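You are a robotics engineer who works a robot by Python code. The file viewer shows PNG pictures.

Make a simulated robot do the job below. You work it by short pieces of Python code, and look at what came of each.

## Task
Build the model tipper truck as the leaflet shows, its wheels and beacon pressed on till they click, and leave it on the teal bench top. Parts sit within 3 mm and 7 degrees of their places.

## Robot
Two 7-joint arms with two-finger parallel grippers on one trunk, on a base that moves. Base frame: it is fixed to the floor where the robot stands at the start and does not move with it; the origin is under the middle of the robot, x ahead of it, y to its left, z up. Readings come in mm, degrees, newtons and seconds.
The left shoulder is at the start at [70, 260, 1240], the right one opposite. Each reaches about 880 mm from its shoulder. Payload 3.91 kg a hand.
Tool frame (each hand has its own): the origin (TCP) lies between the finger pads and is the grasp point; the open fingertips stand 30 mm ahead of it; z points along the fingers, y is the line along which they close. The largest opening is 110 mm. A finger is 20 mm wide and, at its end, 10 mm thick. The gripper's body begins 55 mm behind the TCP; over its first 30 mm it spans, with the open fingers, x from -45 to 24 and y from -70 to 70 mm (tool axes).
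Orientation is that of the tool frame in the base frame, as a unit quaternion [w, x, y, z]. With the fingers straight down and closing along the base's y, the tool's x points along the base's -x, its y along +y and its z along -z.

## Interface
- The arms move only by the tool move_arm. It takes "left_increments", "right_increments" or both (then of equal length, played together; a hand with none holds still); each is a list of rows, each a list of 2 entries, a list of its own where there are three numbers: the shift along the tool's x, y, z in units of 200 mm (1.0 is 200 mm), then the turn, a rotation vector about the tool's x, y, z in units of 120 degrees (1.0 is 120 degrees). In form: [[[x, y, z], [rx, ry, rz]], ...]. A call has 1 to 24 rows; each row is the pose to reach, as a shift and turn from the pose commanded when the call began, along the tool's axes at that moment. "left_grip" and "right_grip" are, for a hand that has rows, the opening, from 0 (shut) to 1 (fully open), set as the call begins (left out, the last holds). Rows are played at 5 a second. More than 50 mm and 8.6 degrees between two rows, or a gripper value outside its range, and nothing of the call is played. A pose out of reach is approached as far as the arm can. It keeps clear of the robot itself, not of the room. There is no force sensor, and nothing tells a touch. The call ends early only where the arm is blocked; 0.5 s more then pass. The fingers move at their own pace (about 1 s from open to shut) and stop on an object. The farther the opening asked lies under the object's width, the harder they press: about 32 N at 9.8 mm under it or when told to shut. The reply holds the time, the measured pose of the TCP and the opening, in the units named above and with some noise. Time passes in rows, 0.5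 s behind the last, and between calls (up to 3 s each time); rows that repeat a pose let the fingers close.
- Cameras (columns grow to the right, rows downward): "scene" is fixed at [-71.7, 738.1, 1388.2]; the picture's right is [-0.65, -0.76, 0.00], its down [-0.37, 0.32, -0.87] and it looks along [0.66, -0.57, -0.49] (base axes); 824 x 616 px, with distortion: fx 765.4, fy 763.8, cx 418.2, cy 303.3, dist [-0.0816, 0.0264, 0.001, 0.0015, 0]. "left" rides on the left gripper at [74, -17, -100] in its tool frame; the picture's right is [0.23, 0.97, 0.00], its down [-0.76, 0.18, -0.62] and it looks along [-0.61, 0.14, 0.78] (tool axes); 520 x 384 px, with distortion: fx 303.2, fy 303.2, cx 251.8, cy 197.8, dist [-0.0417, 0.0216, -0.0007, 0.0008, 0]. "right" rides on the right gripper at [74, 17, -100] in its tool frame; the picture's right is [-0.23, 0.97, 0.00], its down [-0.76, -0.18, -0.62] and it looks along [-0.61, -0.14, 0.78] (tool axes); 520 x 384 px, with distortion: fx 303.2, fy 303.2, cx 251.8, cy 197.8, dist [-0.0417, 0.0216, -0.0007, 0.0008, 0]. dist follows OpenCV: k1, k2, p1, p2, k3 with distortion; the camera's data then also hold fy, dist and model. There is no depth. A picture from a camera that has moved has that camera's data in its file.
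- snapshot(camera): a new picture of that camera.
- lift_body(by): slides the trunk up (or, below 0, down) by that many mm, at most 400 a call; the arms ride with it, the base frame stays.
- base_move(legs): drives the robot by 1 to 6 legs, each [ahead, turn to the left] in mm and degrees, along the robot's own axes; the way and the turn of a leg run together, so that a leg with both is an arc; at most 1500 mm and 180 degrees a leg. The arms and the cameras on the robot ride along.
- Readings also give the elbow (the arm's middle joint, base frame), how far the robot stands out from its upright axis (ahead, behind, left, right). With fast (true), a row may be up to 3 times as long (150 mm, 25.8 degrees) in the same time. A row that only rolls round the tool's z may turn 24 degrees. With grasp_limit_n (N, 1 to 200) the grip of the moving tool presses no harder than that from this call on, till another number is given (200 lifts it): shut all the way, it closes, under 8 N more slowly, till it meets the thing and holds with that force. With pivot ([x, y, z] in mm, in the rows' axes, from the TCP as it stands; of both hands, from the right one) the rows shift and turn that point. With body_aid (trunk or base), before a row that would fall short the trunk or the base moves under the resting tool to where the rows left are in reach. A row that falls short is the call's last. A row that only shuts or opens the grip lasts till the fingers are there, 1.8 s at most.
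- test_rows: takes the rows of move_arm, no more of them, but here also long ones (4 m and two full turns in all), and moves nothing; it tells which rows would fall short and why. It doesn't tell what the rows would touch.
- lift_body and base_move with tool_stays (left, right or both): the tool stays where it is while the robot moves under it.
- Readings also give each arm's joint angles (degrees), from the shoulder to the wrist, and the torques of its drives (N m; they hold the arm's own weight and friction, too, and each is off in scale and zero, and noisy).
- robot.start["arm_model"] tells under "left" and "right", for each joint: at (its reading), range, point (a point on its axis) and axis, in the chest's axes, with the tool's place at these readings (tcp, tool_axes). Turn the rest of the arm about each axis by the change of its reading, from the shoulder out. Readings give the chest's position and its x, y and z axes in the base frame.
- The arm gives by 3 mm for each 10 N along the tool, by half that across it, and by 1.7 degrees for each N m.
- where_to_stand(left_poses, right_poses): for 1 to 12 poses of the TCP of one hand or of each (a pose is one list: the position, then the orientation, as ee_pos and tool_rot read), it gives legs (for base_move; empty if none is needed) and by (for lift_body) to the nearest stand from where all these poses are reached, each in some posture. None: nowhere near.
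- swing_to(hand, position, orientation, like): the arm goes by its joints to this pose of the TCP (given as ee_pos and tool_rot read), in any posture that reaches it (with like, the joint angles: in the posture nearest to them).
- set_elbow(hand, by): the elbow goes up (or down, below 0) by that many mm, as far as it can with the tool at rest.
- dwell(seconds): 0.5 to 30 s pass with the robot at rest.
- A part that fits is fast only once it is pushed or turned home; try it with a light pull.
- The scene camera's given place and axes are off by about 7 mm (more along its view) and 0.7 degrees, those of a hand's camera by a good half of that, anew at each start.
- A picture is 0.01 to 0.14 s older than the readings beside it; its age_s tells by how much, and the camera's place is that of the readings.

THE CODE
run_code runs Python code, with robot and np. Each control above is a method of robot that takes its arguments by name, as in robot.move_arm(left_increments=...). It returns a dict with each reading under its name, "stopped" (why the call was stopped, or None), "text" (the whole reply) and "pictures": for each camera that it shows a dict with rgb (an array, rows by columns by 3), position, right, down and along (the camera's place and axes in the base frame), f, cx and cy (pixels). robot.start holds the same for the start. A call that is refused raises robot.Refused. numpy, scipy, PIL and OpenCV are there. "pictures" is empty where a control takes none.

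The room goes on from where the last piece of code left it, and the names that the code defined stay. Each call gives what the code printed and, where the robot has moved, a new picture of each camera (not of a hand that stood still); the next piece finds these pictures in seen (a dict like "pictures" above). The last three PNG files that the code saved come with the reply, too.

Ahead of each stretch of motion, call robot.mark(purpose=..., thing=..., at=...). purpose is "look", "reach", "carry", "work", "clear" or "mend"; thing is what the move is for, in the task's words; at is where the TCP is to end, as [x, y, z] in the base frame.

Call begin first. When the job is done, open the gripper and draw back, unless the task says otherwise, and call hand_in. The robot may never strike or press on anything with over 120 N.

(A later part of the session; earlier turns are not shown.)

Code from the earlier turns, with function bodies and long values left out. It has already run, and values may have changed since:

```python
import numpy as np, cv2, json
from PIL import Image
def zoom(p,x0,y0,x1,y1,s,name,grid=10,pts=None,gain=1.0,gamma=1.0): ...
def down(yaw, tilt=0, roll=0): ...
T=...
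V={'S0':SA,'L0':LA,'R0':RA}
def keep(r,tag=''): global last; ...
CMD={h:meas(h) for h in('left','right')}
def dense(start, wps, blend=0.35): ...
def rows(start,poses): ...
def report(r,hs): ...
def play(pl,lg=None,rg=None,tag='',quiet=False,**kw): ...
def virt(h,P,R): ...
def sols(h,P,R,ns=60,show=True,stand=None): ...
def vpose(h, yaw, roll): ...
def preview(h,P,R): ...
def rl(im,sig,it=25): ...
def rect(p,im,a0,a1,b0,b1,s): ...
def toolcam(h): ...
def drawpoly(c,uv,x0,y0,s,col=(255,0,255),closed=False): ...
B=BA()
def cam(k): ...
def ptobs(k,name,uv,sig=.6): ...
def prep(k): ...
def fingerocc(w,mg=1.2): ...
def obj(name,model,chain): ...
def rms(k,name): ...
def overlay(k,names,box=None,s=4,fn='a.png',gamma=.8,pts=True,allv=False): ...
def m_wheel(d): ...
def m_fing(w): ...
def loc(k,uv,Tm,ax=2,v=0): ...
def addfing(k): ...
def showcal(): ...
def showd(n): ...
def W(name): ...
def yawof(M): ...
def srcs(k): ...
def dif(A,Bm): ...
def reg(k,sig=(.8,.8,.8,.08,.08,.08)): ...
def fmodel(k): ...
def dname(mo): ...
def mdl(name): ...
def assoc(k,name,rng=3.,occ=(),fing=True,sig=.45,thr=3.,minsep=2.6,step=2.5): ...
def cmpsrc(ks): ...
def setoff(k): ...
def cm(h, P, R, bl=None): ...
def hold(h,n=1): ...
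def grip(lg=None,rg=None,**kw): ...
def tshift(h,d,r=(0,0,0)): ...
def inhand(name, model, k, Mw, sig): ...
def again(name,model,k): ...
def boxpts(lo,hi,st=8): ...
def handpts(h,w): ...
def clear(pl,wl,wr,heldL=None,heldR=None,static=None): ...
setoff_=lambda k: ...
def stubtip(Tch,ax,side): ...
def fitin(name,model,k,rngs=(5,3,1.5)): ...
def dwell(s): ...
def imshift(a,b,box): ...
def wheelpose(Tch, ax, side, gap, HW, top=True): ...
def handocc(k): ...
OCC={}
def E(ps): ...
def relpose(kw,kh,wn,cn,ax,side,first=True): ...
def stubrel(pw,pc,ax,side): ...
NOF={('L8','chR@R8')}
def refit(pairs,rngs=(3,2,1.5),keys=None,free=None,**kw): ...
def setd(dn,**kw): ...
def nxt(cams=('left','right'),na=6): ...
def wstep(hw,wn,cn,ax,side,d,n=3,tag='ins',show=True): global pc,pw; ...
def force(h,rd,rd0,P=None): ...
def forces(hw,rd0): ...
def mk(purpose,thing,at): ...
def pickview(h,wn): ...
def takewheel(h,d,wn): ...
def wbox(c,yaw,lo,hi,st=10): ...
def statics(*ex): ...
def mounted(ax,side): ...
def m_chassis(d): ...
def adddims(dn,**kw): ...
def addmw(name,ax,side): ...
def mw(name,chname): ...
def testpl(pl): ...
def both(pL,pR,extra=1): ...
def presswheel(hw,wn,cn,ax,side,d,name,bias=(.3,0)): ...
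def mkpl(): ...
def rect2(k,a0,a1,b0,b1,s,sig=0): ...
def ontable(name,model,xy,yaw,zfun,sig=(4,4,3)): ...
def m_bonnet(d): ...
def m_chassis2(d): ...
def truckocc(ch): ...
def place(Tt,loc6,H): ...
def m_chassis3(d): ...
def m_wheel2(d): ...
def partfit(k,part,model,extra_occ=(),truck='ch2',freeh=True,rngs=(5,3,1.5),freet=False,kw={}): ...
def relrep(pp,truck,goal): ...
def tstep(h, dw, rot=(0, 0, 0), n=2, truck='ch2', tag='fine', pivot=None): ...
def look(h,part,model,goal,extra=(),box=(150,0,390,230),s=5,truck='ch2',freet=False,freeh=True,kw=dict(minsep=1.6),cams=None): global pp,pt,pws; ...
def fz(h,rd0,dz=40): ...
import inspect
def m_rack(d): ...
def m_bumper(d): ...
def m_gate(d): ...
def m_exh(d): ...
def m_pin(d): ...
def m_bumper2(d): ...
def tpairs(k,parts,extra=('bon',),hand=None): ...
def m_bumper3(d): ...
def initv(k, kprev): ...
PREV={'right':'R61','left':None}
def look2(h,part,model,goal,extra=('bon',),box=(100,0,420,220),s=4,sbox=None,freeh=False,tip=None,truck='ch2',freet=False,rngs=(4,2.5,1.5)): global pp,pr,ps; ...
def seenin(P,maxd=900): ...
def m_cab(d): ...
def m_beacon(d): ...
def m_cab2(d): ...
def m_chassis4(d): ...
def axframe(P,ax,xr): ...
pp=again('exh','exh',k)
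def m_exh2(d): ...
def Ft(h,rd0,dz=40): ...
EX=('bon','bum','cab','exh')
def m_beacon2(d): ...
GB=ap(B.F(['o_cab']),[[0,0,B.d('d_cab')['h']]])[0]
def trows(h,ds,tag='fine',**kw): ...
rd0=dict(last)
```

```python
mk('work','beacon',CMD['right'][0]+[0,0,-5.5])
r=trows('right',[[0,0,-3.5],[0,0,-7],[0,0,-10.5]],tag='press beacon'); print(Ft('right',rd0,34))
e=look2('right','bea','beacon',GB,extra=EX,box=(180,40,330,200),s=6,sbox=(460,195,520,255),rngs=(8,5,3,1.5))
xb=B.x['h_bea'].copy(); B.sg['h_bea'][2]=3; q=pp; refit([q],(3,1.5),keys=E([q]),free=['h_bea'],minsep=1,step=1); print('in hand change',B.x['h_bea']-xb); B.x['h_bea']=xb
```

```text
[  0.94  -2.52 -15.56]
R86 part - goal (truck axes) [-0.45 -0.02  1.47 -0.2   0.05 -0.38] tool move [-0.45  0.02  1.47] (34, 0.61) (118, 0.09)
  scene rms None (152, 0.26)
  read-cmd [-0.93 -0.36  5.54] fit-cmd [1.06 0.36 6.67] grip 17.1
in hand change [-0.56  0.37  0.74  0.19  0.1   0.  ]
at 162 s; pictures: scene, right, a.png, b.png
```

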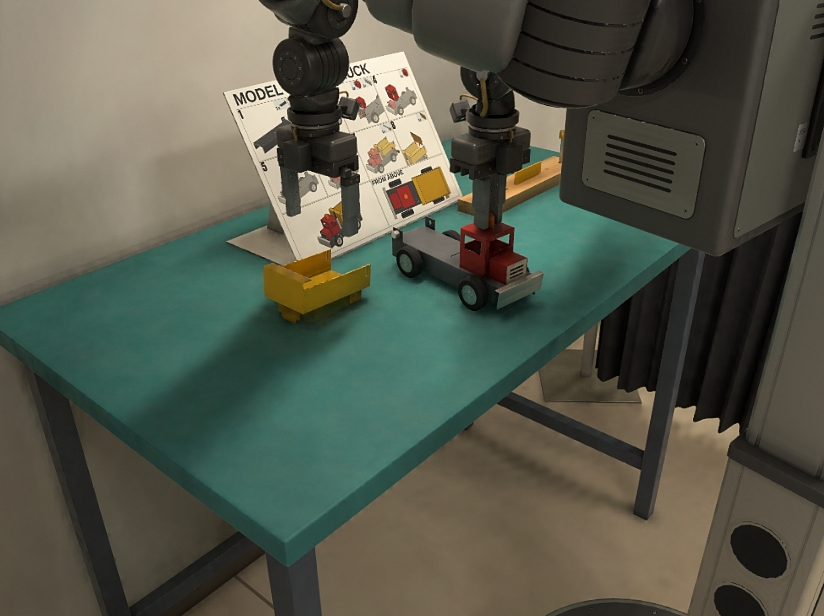

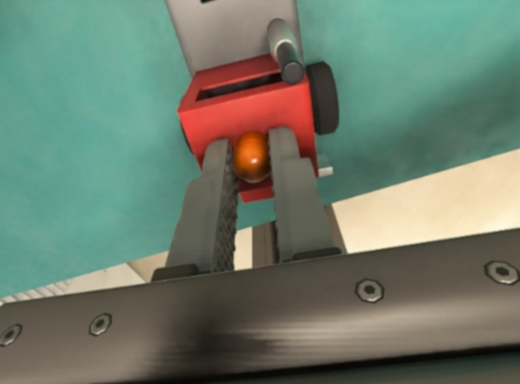

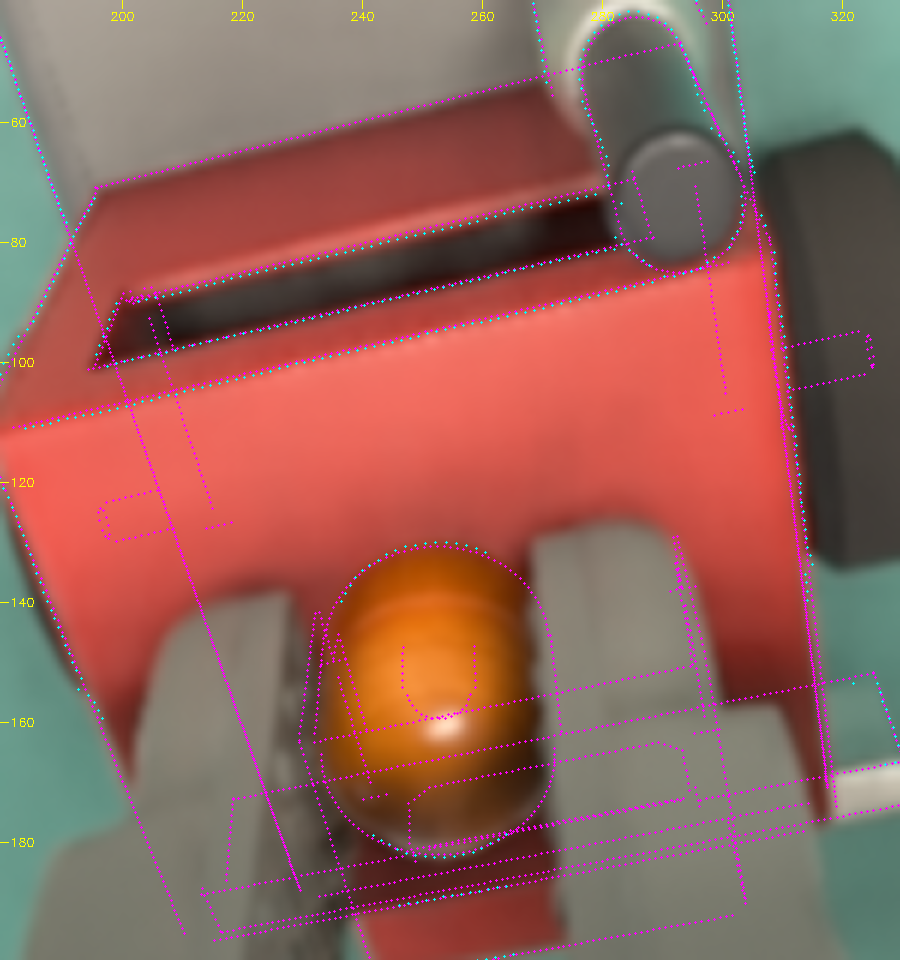

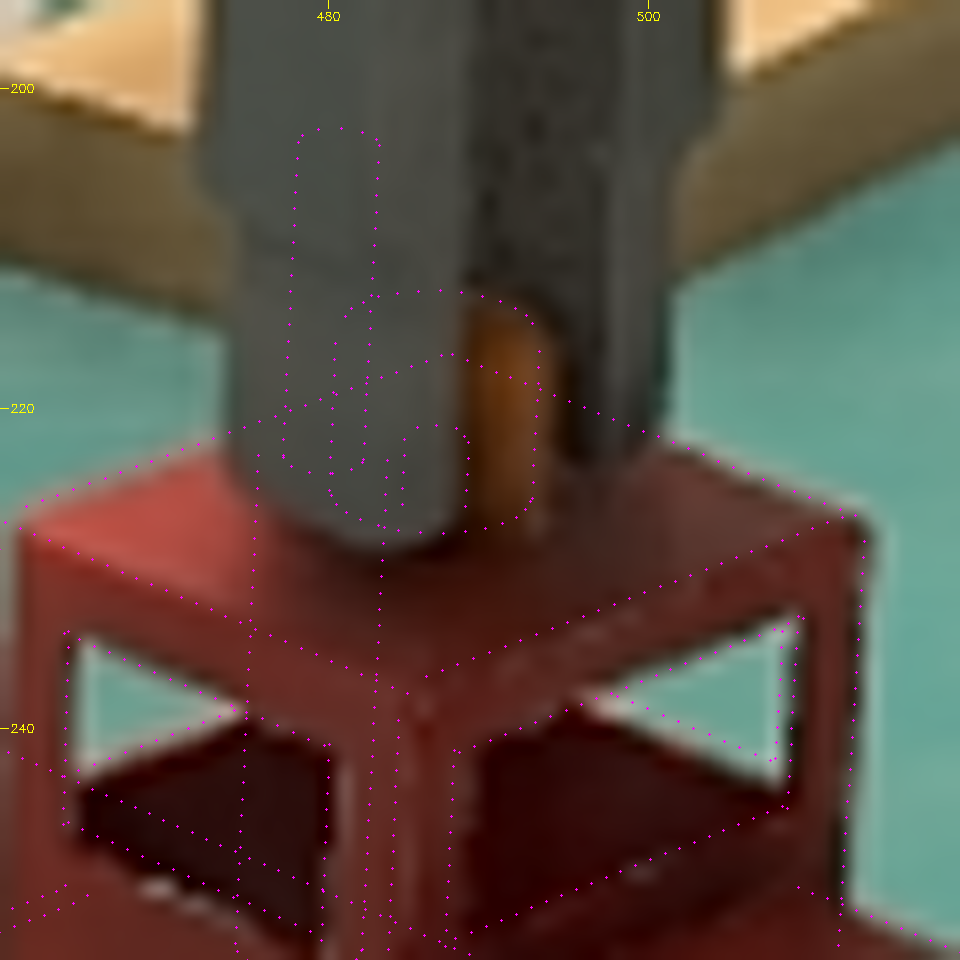

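```python
r=trows('right',[[0,0,-1.8],[0,0,-3.4]],tag='press beacon'); print(Ft('right',rd0,34))
e=look2('right','bea','beacon',GB,extra=EX,box=None,sbox=(460,195,520,255),rngs=(5,3,1.5))
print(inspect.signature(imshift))
a=V['R86']['rgb'].astype(float); b=V[pp[0]]['rgb'].astype(float)
Image.fromarray(np.hstack([zoom(V[k_],215,95,300,195,7,None,10,gamma=.7) for k_ in('R86',pp[0])])).save('a.png')
```

```text
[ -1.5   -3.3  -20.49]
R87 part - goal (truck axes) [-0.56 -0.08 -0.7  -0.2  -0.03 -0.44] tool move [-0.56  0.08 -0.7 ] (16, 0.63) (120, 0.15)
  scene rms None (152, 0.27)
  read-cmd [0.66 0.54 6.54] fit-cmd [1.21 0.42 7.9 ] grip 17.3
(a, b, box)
at 163 s; pictures: scene, b.png, a.png
```

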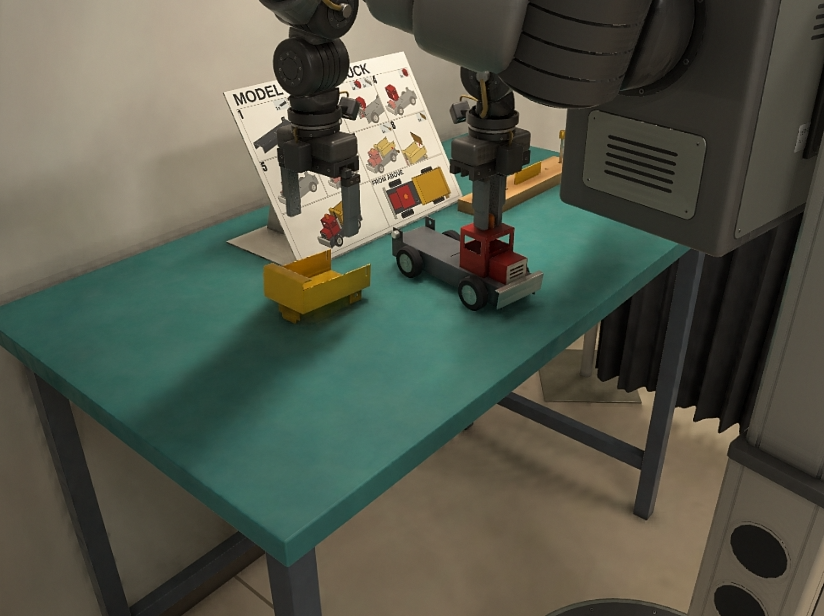

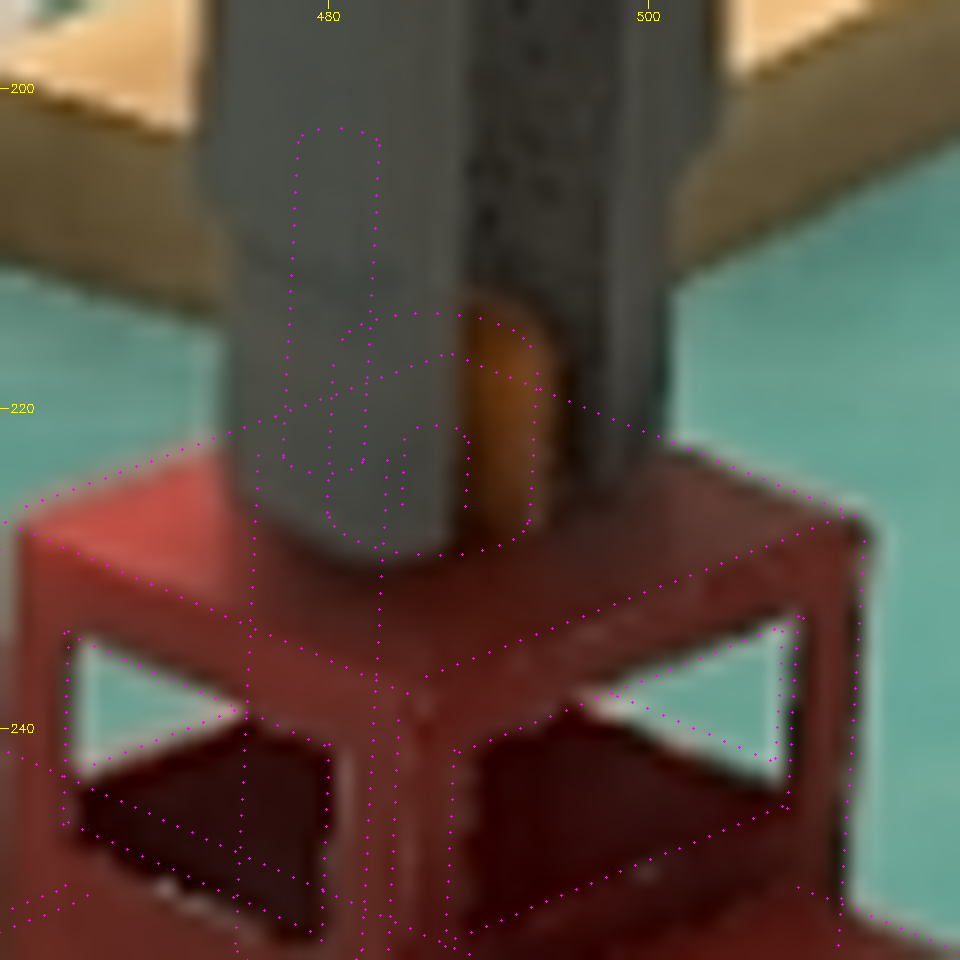

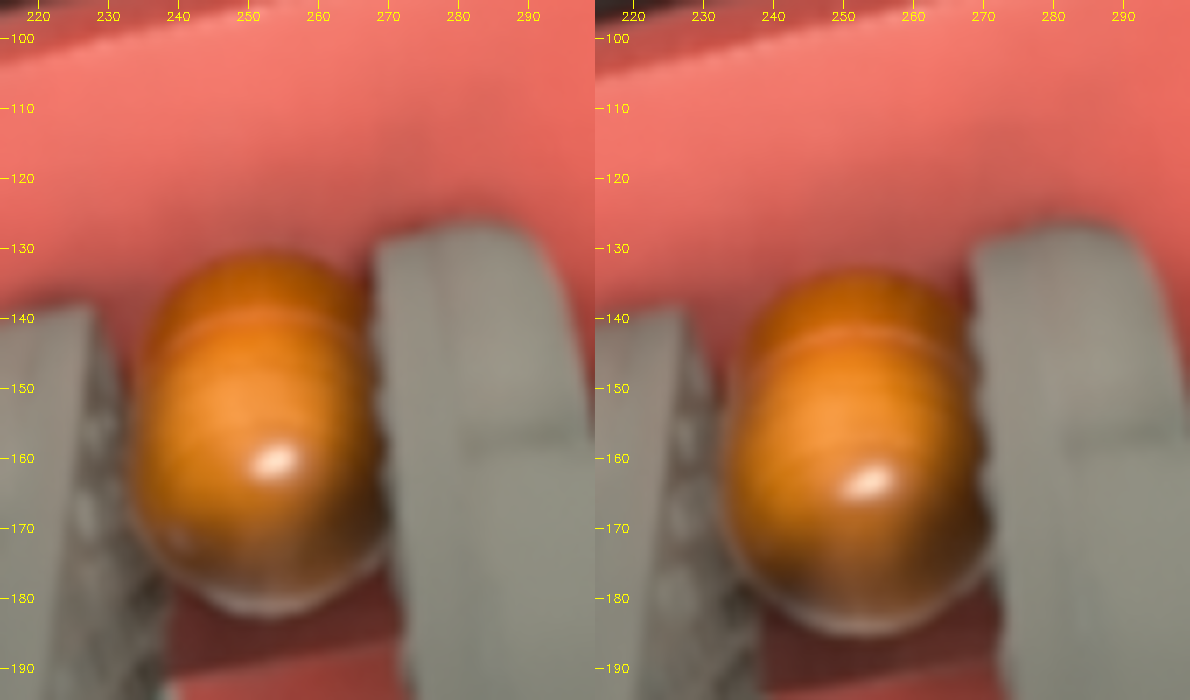

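```python
hc=B.d('d_cab')['h']
B.frame('o_bea',T([0,0,hc],np.eye(3)),[.15,.15,2,.3,.3,0]); obj('bea','beacon',['ch2','o_cab','o_bea']); B.sg['o_cab'][:]=[.6,.5,.15,.15,.15,.5]; xc=B.x['o_cab'].copy()
for k in('R86','R87'):
    ks_='S'+k[1:]; pr=tpairs(k,['bea'],EX); ps=tpairs(ks_,['bea'],EX,hand=k); q=(k,'bea'); NOF.add(q) if isinstance(NOF,set) else NOF.append(q)
    OCC[q]=[ap(B.F(['v_'+k]),fingerocc(V[k]['rd']['right_grip_width'],0.).reshape(-1,3)).reshape(-1,3,3)]
    refit(pr+ps,(3,1.5,1.5),keys=E(pr+ps),free=['v_'+k,'o_cab','o_bea'],minsep=1.2,step=1.2)
    print(k,'beacon on cab',B.x['o_bea'],B.sd('o_bea'),rms(*q),'cab',to6(B.F(['o_cab'])),rms(k,'cab'))
overlay('R87',['bea','cab'],(215,95,300,195),10,'a.png')
```

```text
R86 beacon on cab [-0.11  0.07  0.26  0.04  0.07  0.  ] [0.14 0.1  0.32 0.29 0.3  0.  ] (61, 0.62) cab [-66.49  -0.05  -0.16   0.07   0.01  -0.19] (382, 0.35)
R87 beacon on cab [-0.14 -0.03  0.31  0.03  0.07  0.  ] [0.14 0.1  0.31 0.29 0.3  0.  ] (61, 0.61) cab [-66.58  -0.06  -0.15   0.05   0.06  -0.19] (381, 0.41)
at 163 s; pictures: a.png
```

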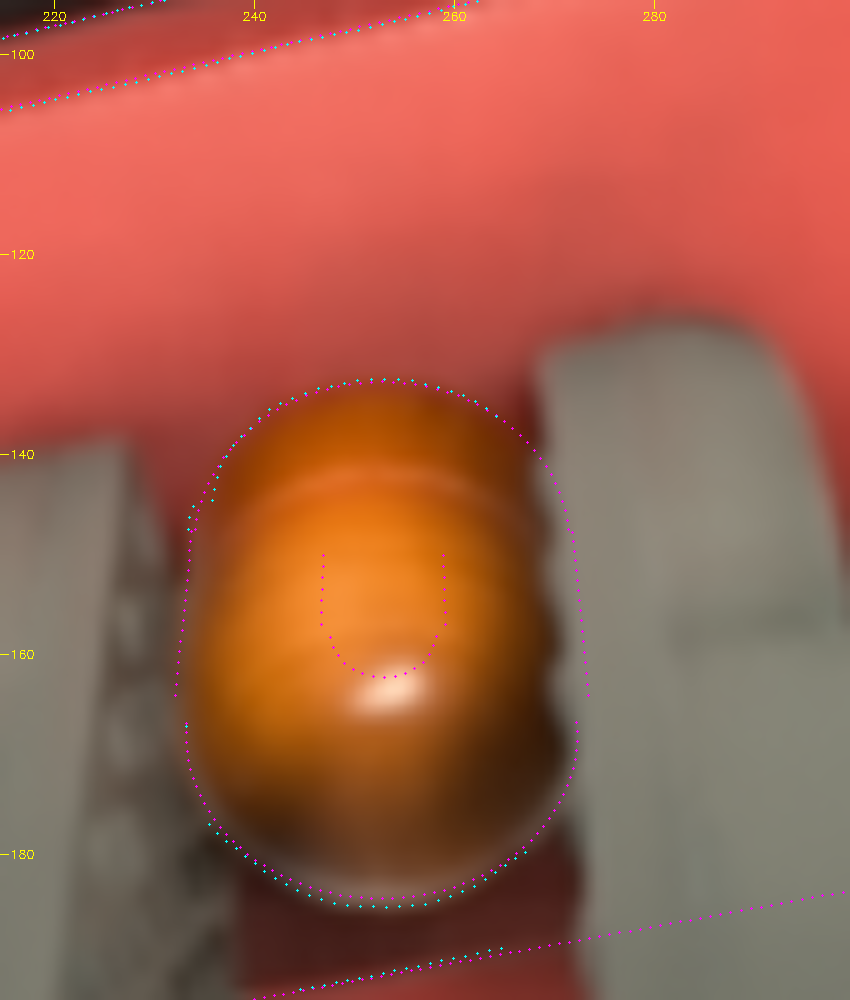

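```python
r=trows('right',[[0,0,5],[0,0,10.2],[0,0,10.2]],tag='pull beacon'); print(Ft('right',rd0,34))
i=nxt(('right','scene'),8); k='R%d'%i; ks_='S%d'%i; initv(k,'R85'); PREV['right']=k
pr=tpairs(k,['bea'],EX); ps=tpairs(ks_,['bea'],EX,hand=k); q=(k,'bea'); NOF.add(q) if isinstance(NOF,set) else NOF.append(q)
OCC[q]=[ap(B.F(['v_'+k]),fingerocc(V[k]['rd']['right_grip_width'],0.).reshape(-1,3)).reshape(-1,3,3)]
xc=B.x['o_cab'].copy(); B.sg['o_cab'][:]=[.6,.5,4,.5,.5,.5]; B.x['o_cab'][2]=2.5
t1=[p for p in pr if p[1] not in('cab','bea')]; refit(t1,(4,2.5,1.5),keys=E(t1),free=['v_'+k],minsep=1.6)
t2=[(k,'cab'),(ks_,'cab')]; refit(t2,(4,2.5,1.5),keys=E(t2),free=['o_cab'],minsep=1.6)
refit(pr+ps,(2,1.5),keys=E(pr+ps),free=['v_'+k,'o_cab','o_bea'],minsep=1.2,step=1.2)
print(k,'beacon on cab',B.x['o_bea'],rms(*q),'cab',to6(B.F(['o_cab'])),rms(k,'cab'),rms(ks_,'cab'))
Image.fromarray(np.hstack([zoom(V[k_],450,200,530,300,8,None,10,gamma=.7) for k_ in('S87',ks_)])).save('a.png')
```

```text
[ 0.11 -0.52  1.01]
R88 beacon on cab [-0.15 -0.03  0.42  0.04  0.07  0.  ] (61, 0.6) cab [-66.15  -0.31   2.77   0.03  -0.13   0.09] (451, 0.32) (205, 0.39)
at 164 s; pictures: scene, right, a.png
```

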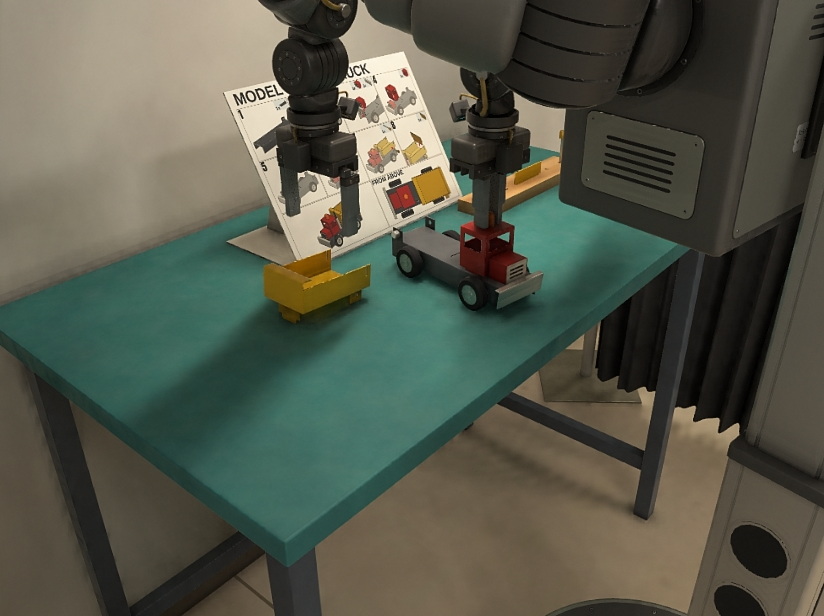

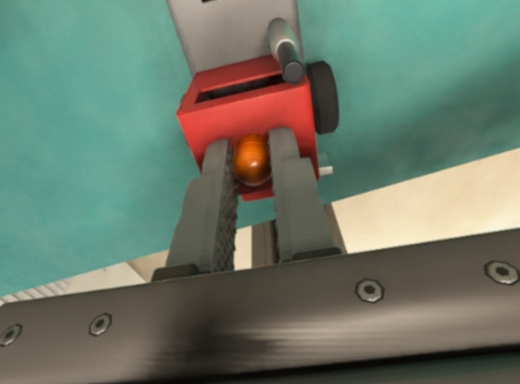

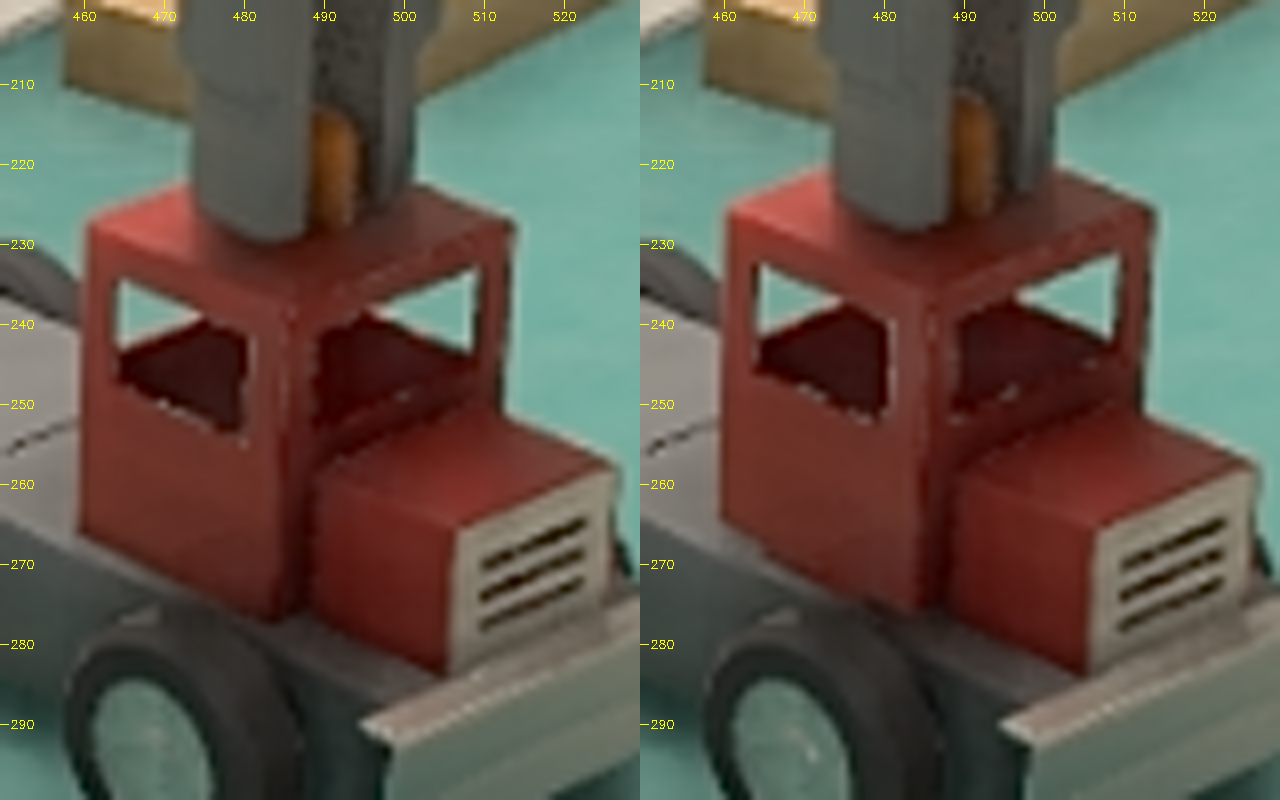

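```python
r=trows('right',[[-.2,0,-1.8],[-.2,0,-3.5]],tag='seat cab'); print(Ft('right',rd0,34))
am=robot.start['arm_model']['right']; print([ (j['range']) for j in am['joints']] if 'joints' in am else am)
Tt=W('ch2'); hole=ap(Tt,[[-226,35,10]])[0]; print(hole)
for th in(55,65,75):
    R=vpose('right',270,th)
    for dy in(-115,-10):
        P=hole+[0,dy,0]-R[:,2]*22; print('theta',th,'dy',dy); sols('right',P,R,ns=25)
```

```text
[-0.16 -1.37 -3.05]
{'at': [-27.34, 133.31, 21.85, 112.37, -62.37, 29.53, 138.57], 'range': [[-66.0, 170.0], [-23.0, 147.0], [-147.0, 147.0], [2.0, 144.0], [-84.0, 84.0], [-115.0, 115.0], [-172.0, 172.0]], 'point': [[69.8, -187.6, 0.1], [69.8, -259.9, 0.1], [105.6, -342.5, 69.3], [218.4, -527.3, 225.0], [414.5, -426.1, 146.6], [443.1, -451.4, 79.2], [443.1, -451.4, 24.2]], 'axis': [[0.0, -1.0, 0.0002], [-0.8884, 0.0001, 0.4591], [0.315, -0.7275, 0.6095], [-0.0206, 0.6368, 0.7707], [0.6524, -0.5756, 0.493], [0.6617, 0.7498, -0.0001], [0.0, -0.0002, -1.0]], 'slides': [False, False, False, False, False, False, False], 'tcp': [443.1, -451.4, -110.8], 'tool_axes': [[-1.0, -0.0001, 0.0], [-0.0001, 1.0, -0.0002], [0.0, -0.0002, -1.0]]}
[770.48 -34.87 916.12]
theta 55 dy -115
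     [  60.   41.  -78.   80.  -46.   25. -144.] m 38 elbow [ 559. -485. 1160.]
theta 55 dy -10
     [  58.   30.  -77.   81.  -44.   15. -138.] m 40 elbow [ 587. -425. 1137.]
     [ 87. -14. 146.  70.  84. -11. -64.] m 0 elbow [ 662. -188. 1265.]
theta 65 dy -115
     [  55.   40.  -76.   75.  -42.   36. -148.] m 42 elbow [ 549. -483. 1140.]
theta 65 dy -10
     [  54.   31.  -74.   77.  -40.   25. -143.] m 44 elbow [ 571. -428. 1115.]
theta 75 dy -115
     [  52.   39.  -75.   69.  -37.   47. -150.] m 47 elbow [ 543. -475. 1123.]
theta 75 dy -10
     [  50.   30.  -73.   72.  -35.   35. -146.] m 49 elbow [ 560. -424. 1097.]
at 164 s; pictures: scene, right
```

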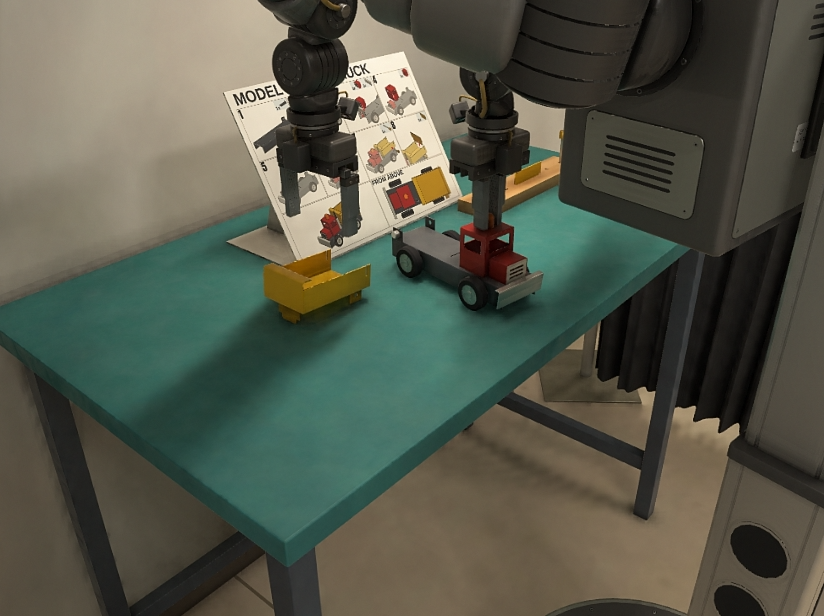

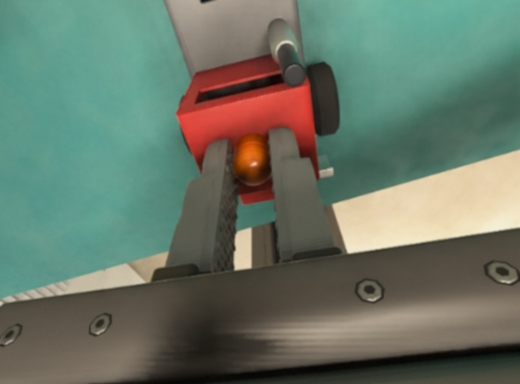

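```python
for o in seenin([925,-215,905],500): print(*o)
Ph0=ap(W('pi0'),[[0,0,7.5]])[0]; print(Ph0)
for yw in(240,255,270):
    R=down(yw,20); print(yw,R[:,2].round(2),R[:,0].round(2)); sols('right',Ph0-R[:,2]*22,R,ns=25)
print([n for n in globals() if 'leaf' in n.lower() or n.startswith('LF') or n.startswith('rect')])
zoom(V['R3'],0,0,520,384,3,'a.png',20)
```

```text
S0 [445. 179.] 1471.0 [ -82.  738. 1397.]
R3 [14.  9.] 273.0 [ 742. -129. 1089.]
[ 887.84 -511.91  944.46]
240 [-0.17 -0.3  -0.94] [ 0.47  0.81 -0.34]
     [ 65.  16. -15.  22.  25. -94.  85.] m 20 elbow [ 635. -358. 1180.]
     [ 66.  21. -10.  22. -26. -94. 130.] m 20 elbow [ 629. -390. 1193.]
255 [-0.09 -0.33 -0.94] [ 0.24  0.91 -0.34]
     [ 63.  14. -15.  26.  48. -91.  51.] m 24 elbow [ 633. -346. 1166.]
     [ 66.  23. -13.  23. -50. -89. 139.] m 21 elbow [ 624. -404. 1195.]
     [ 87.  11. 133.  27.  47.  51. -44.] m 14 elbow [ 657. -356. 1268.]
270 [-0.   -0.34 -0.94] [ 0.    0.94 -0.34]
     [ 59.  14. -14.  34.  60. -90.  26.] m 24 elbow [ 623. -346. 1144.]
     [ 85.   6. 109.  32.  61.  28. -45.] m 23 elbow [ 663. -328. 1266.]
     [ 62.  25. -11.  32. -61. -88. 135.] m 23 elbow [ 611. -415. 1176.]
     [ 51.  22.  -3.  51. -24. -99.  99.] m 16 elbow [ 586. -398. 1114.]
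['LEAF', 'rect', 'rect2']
at 164 s; pictures: a.png
```

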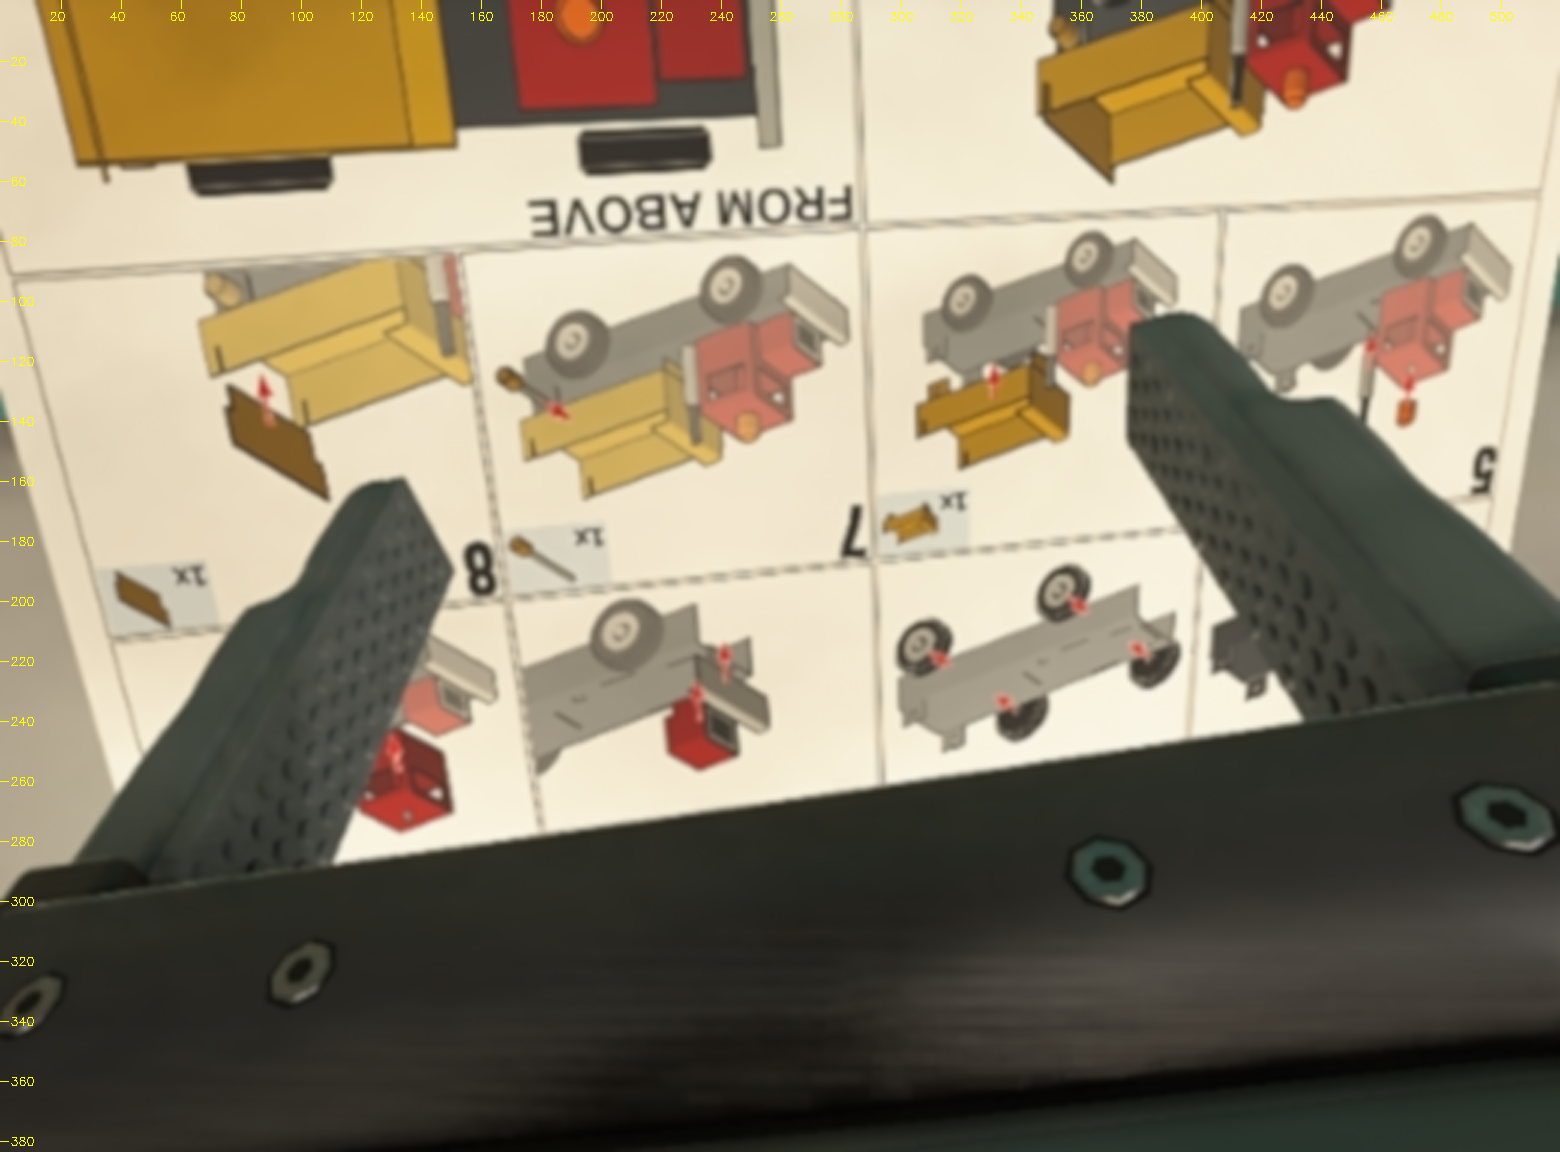

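```python
P0,R0_=CMD['right']; Pup=P0+[0,0,45]
for yw,tl in((235,20),(250,20),(262,20)):
    R=down(yw,tl); Pg=Ph0-R[:,2]*22; Rt_=vpose('right',270,90-tl); Pt_=hole+[0,-118,0]-Rt_[:,2]*22
    wps=[(Pup,R0_),((Pup+Pg)/2+[0,0,30],down((180+yw)/2,tl/2)),(Pg+[0,0,40],R),(Pg,R),(Pg+[0,0,45],R),(np.array([820,-350,1030.]),vpose('right',265,20)),(Pt_+[0,-30,40],Rt_),(Pt_,Rt_),(Pt_+[0,108,0],Rt_)]
    r=robot.test_rows(right_increments=rows(CMD['right'],wps)); print(yw,tl,r['text'][:600])
```

```text
235 20 right hand would fall short: row 3, 4, 5, 6 (row 3: joint 3 at its end (1 is at the shoulder); short by 73.0 mm and 7.0 degrees; another posture of the arm reaches the last pose; with body_aid the robot looks for a place from which the rows are in reach)
250 20 right hand would fall short: row 3, 4, 5 (row 3: joint 3 at its end (1 is at the shoulder); short by 40.0 mm and 5.0 degrees; another posture of the arm reaches the last pose; with body_aid the robot looks for a place from which the rows are in reach)
262 20 right hand would fall short: row 4, 5 (row 4: joint 3 at its end (1 is at the shoulder); short by 39.0 mm and 0.0 degrees; another posture of the arm reaches the last pose; with body_aid the robot looks for a place from which the rows are in reach)
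at 164 s; pictures: scene
```

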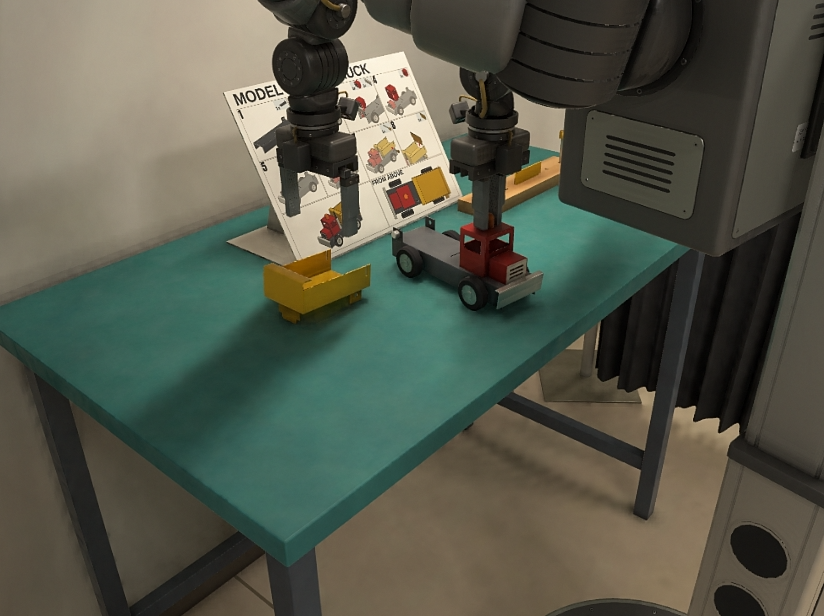

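```python
for yw,tl in((272,20),(282,20),(295,20),(270,15),(280,15),(258,15),(285,25)):
    R=down(yw,tl); Pg=Ph0-R[:,2]*22; Rt_=vpose('right',270,90-tl); Pt_=hole+[0,-118,0]-Rt_[:,2]*22
    wps=[(Pup,R0_),((Pup+Pg)/2+[0,0,30],down((180+yw)/2,tl/2)),(Pg+[0,0,35],R),(Pg,R),(Pg+[0,0,35],R),(np.array([820,-350,1030.]),vpose('right',265,20)),(Pt_+[0,-30,40],Rt_),(Pt_,Rt_),(Pt_+[0,108,0],Rt_)]
    r=robot.test_rows(right_increments=rows(CMD['right'],wps)); print(yw,tl,r['text'][:230])
print([k for k in r.keys()])
```

```text
272 20 every row is in reach
282 20 every row is in reach
295 20 every row is in reach
270 15 every row is in reach
280 15 every row is in reach
258 15 right hand would fall short: row 3, 4, 5 (row 3: joint 3 at its end (1 is at the shoulder); short by 12.0 mm and 1.0 degrees; another posture of the arm reaches the last pose; with body_aid the robot looks for a place from which t
285 25 every row is in reach
['stopped', 'text', 'every row is in reach', 'pictures']
at 164 s; pictures: scene
```

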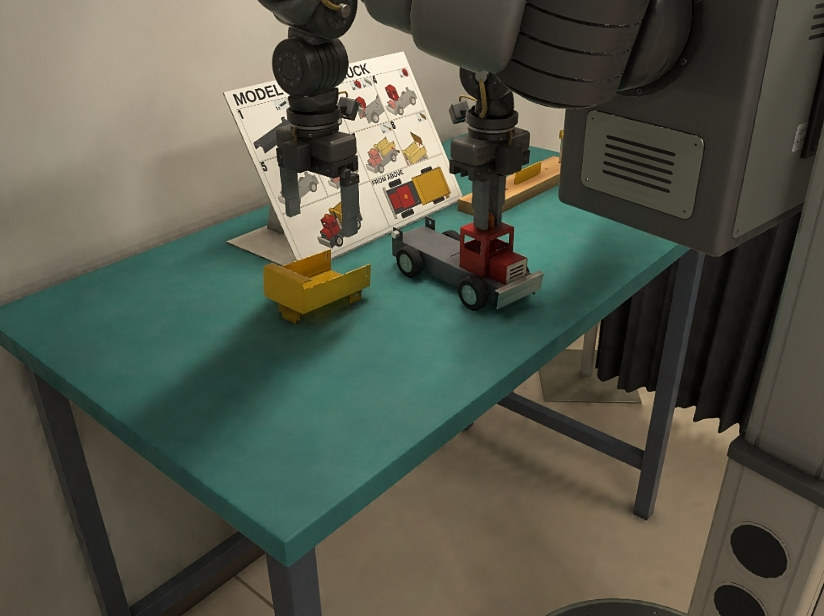

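```python
for o in seenin([743,201,900],800): print(*o)
zoom(V['S0'],255,240,385,335,11,'a.png',10,gamma=.7)
zoom(V['R3'],55,80,175,175,11,'b.png',10)
zoom(V['R3'],295,90,385,165,12,'c.png',10)
```

```text
S0 [320. 280.] 1103.0 [ -82.  738. 1397.]
L0 [300. 245.] 538.0 [ 382.   28. 1258.]
L1 [295. 218.] 586.0 [ 382.   28. 1328.]
L2 [344. 109.] 483.0 [ 604.   27. 1329.]
L4 [ 73. 181.] 356.0 [ 608.  -15. 1148.]
R8 [79. 44.] 420.0 [ 770. -202. 1014.]
R13 [77. 42.] 419.0 [ 771. -201. 1014.]
R14 [78. 42.] 419.0 [ 771. -202. 1014.]
R15 [78. 44.] 419.0 [ 772. -202. 1014.]
R16 [74. 43.] 420.0 [ 772. -203. 1012.]
R17 [67. 45.] 422.0 [ 773. -205. 1011.]
R18 [78. 43.] 418.0 [ 771. -200. 1014.]
R19 [82. 42.] 418.0 [ 772. -199. 1015.]
R22 [79. 44.] 419.0 [ 773. -202. 1012.]
R23 [79. 43.] 419.0 [ 772. -202. 1013.]
R24 [78. 43.] 420.0 [ 772. -203. 1013.]
R25 [71. 51.] 424.0 [ 770. -208. 1009.]
R26 [83. 39.] 418.0 [ 772. -200. 1015.]
L27 [265.   6.] 242.0 [ 765.  217. 1141.]
L53 [254. 109.] 229.0 [ 778.  122. 1112.]
at 164 s; pictures: a.png, b.png, c.png
```

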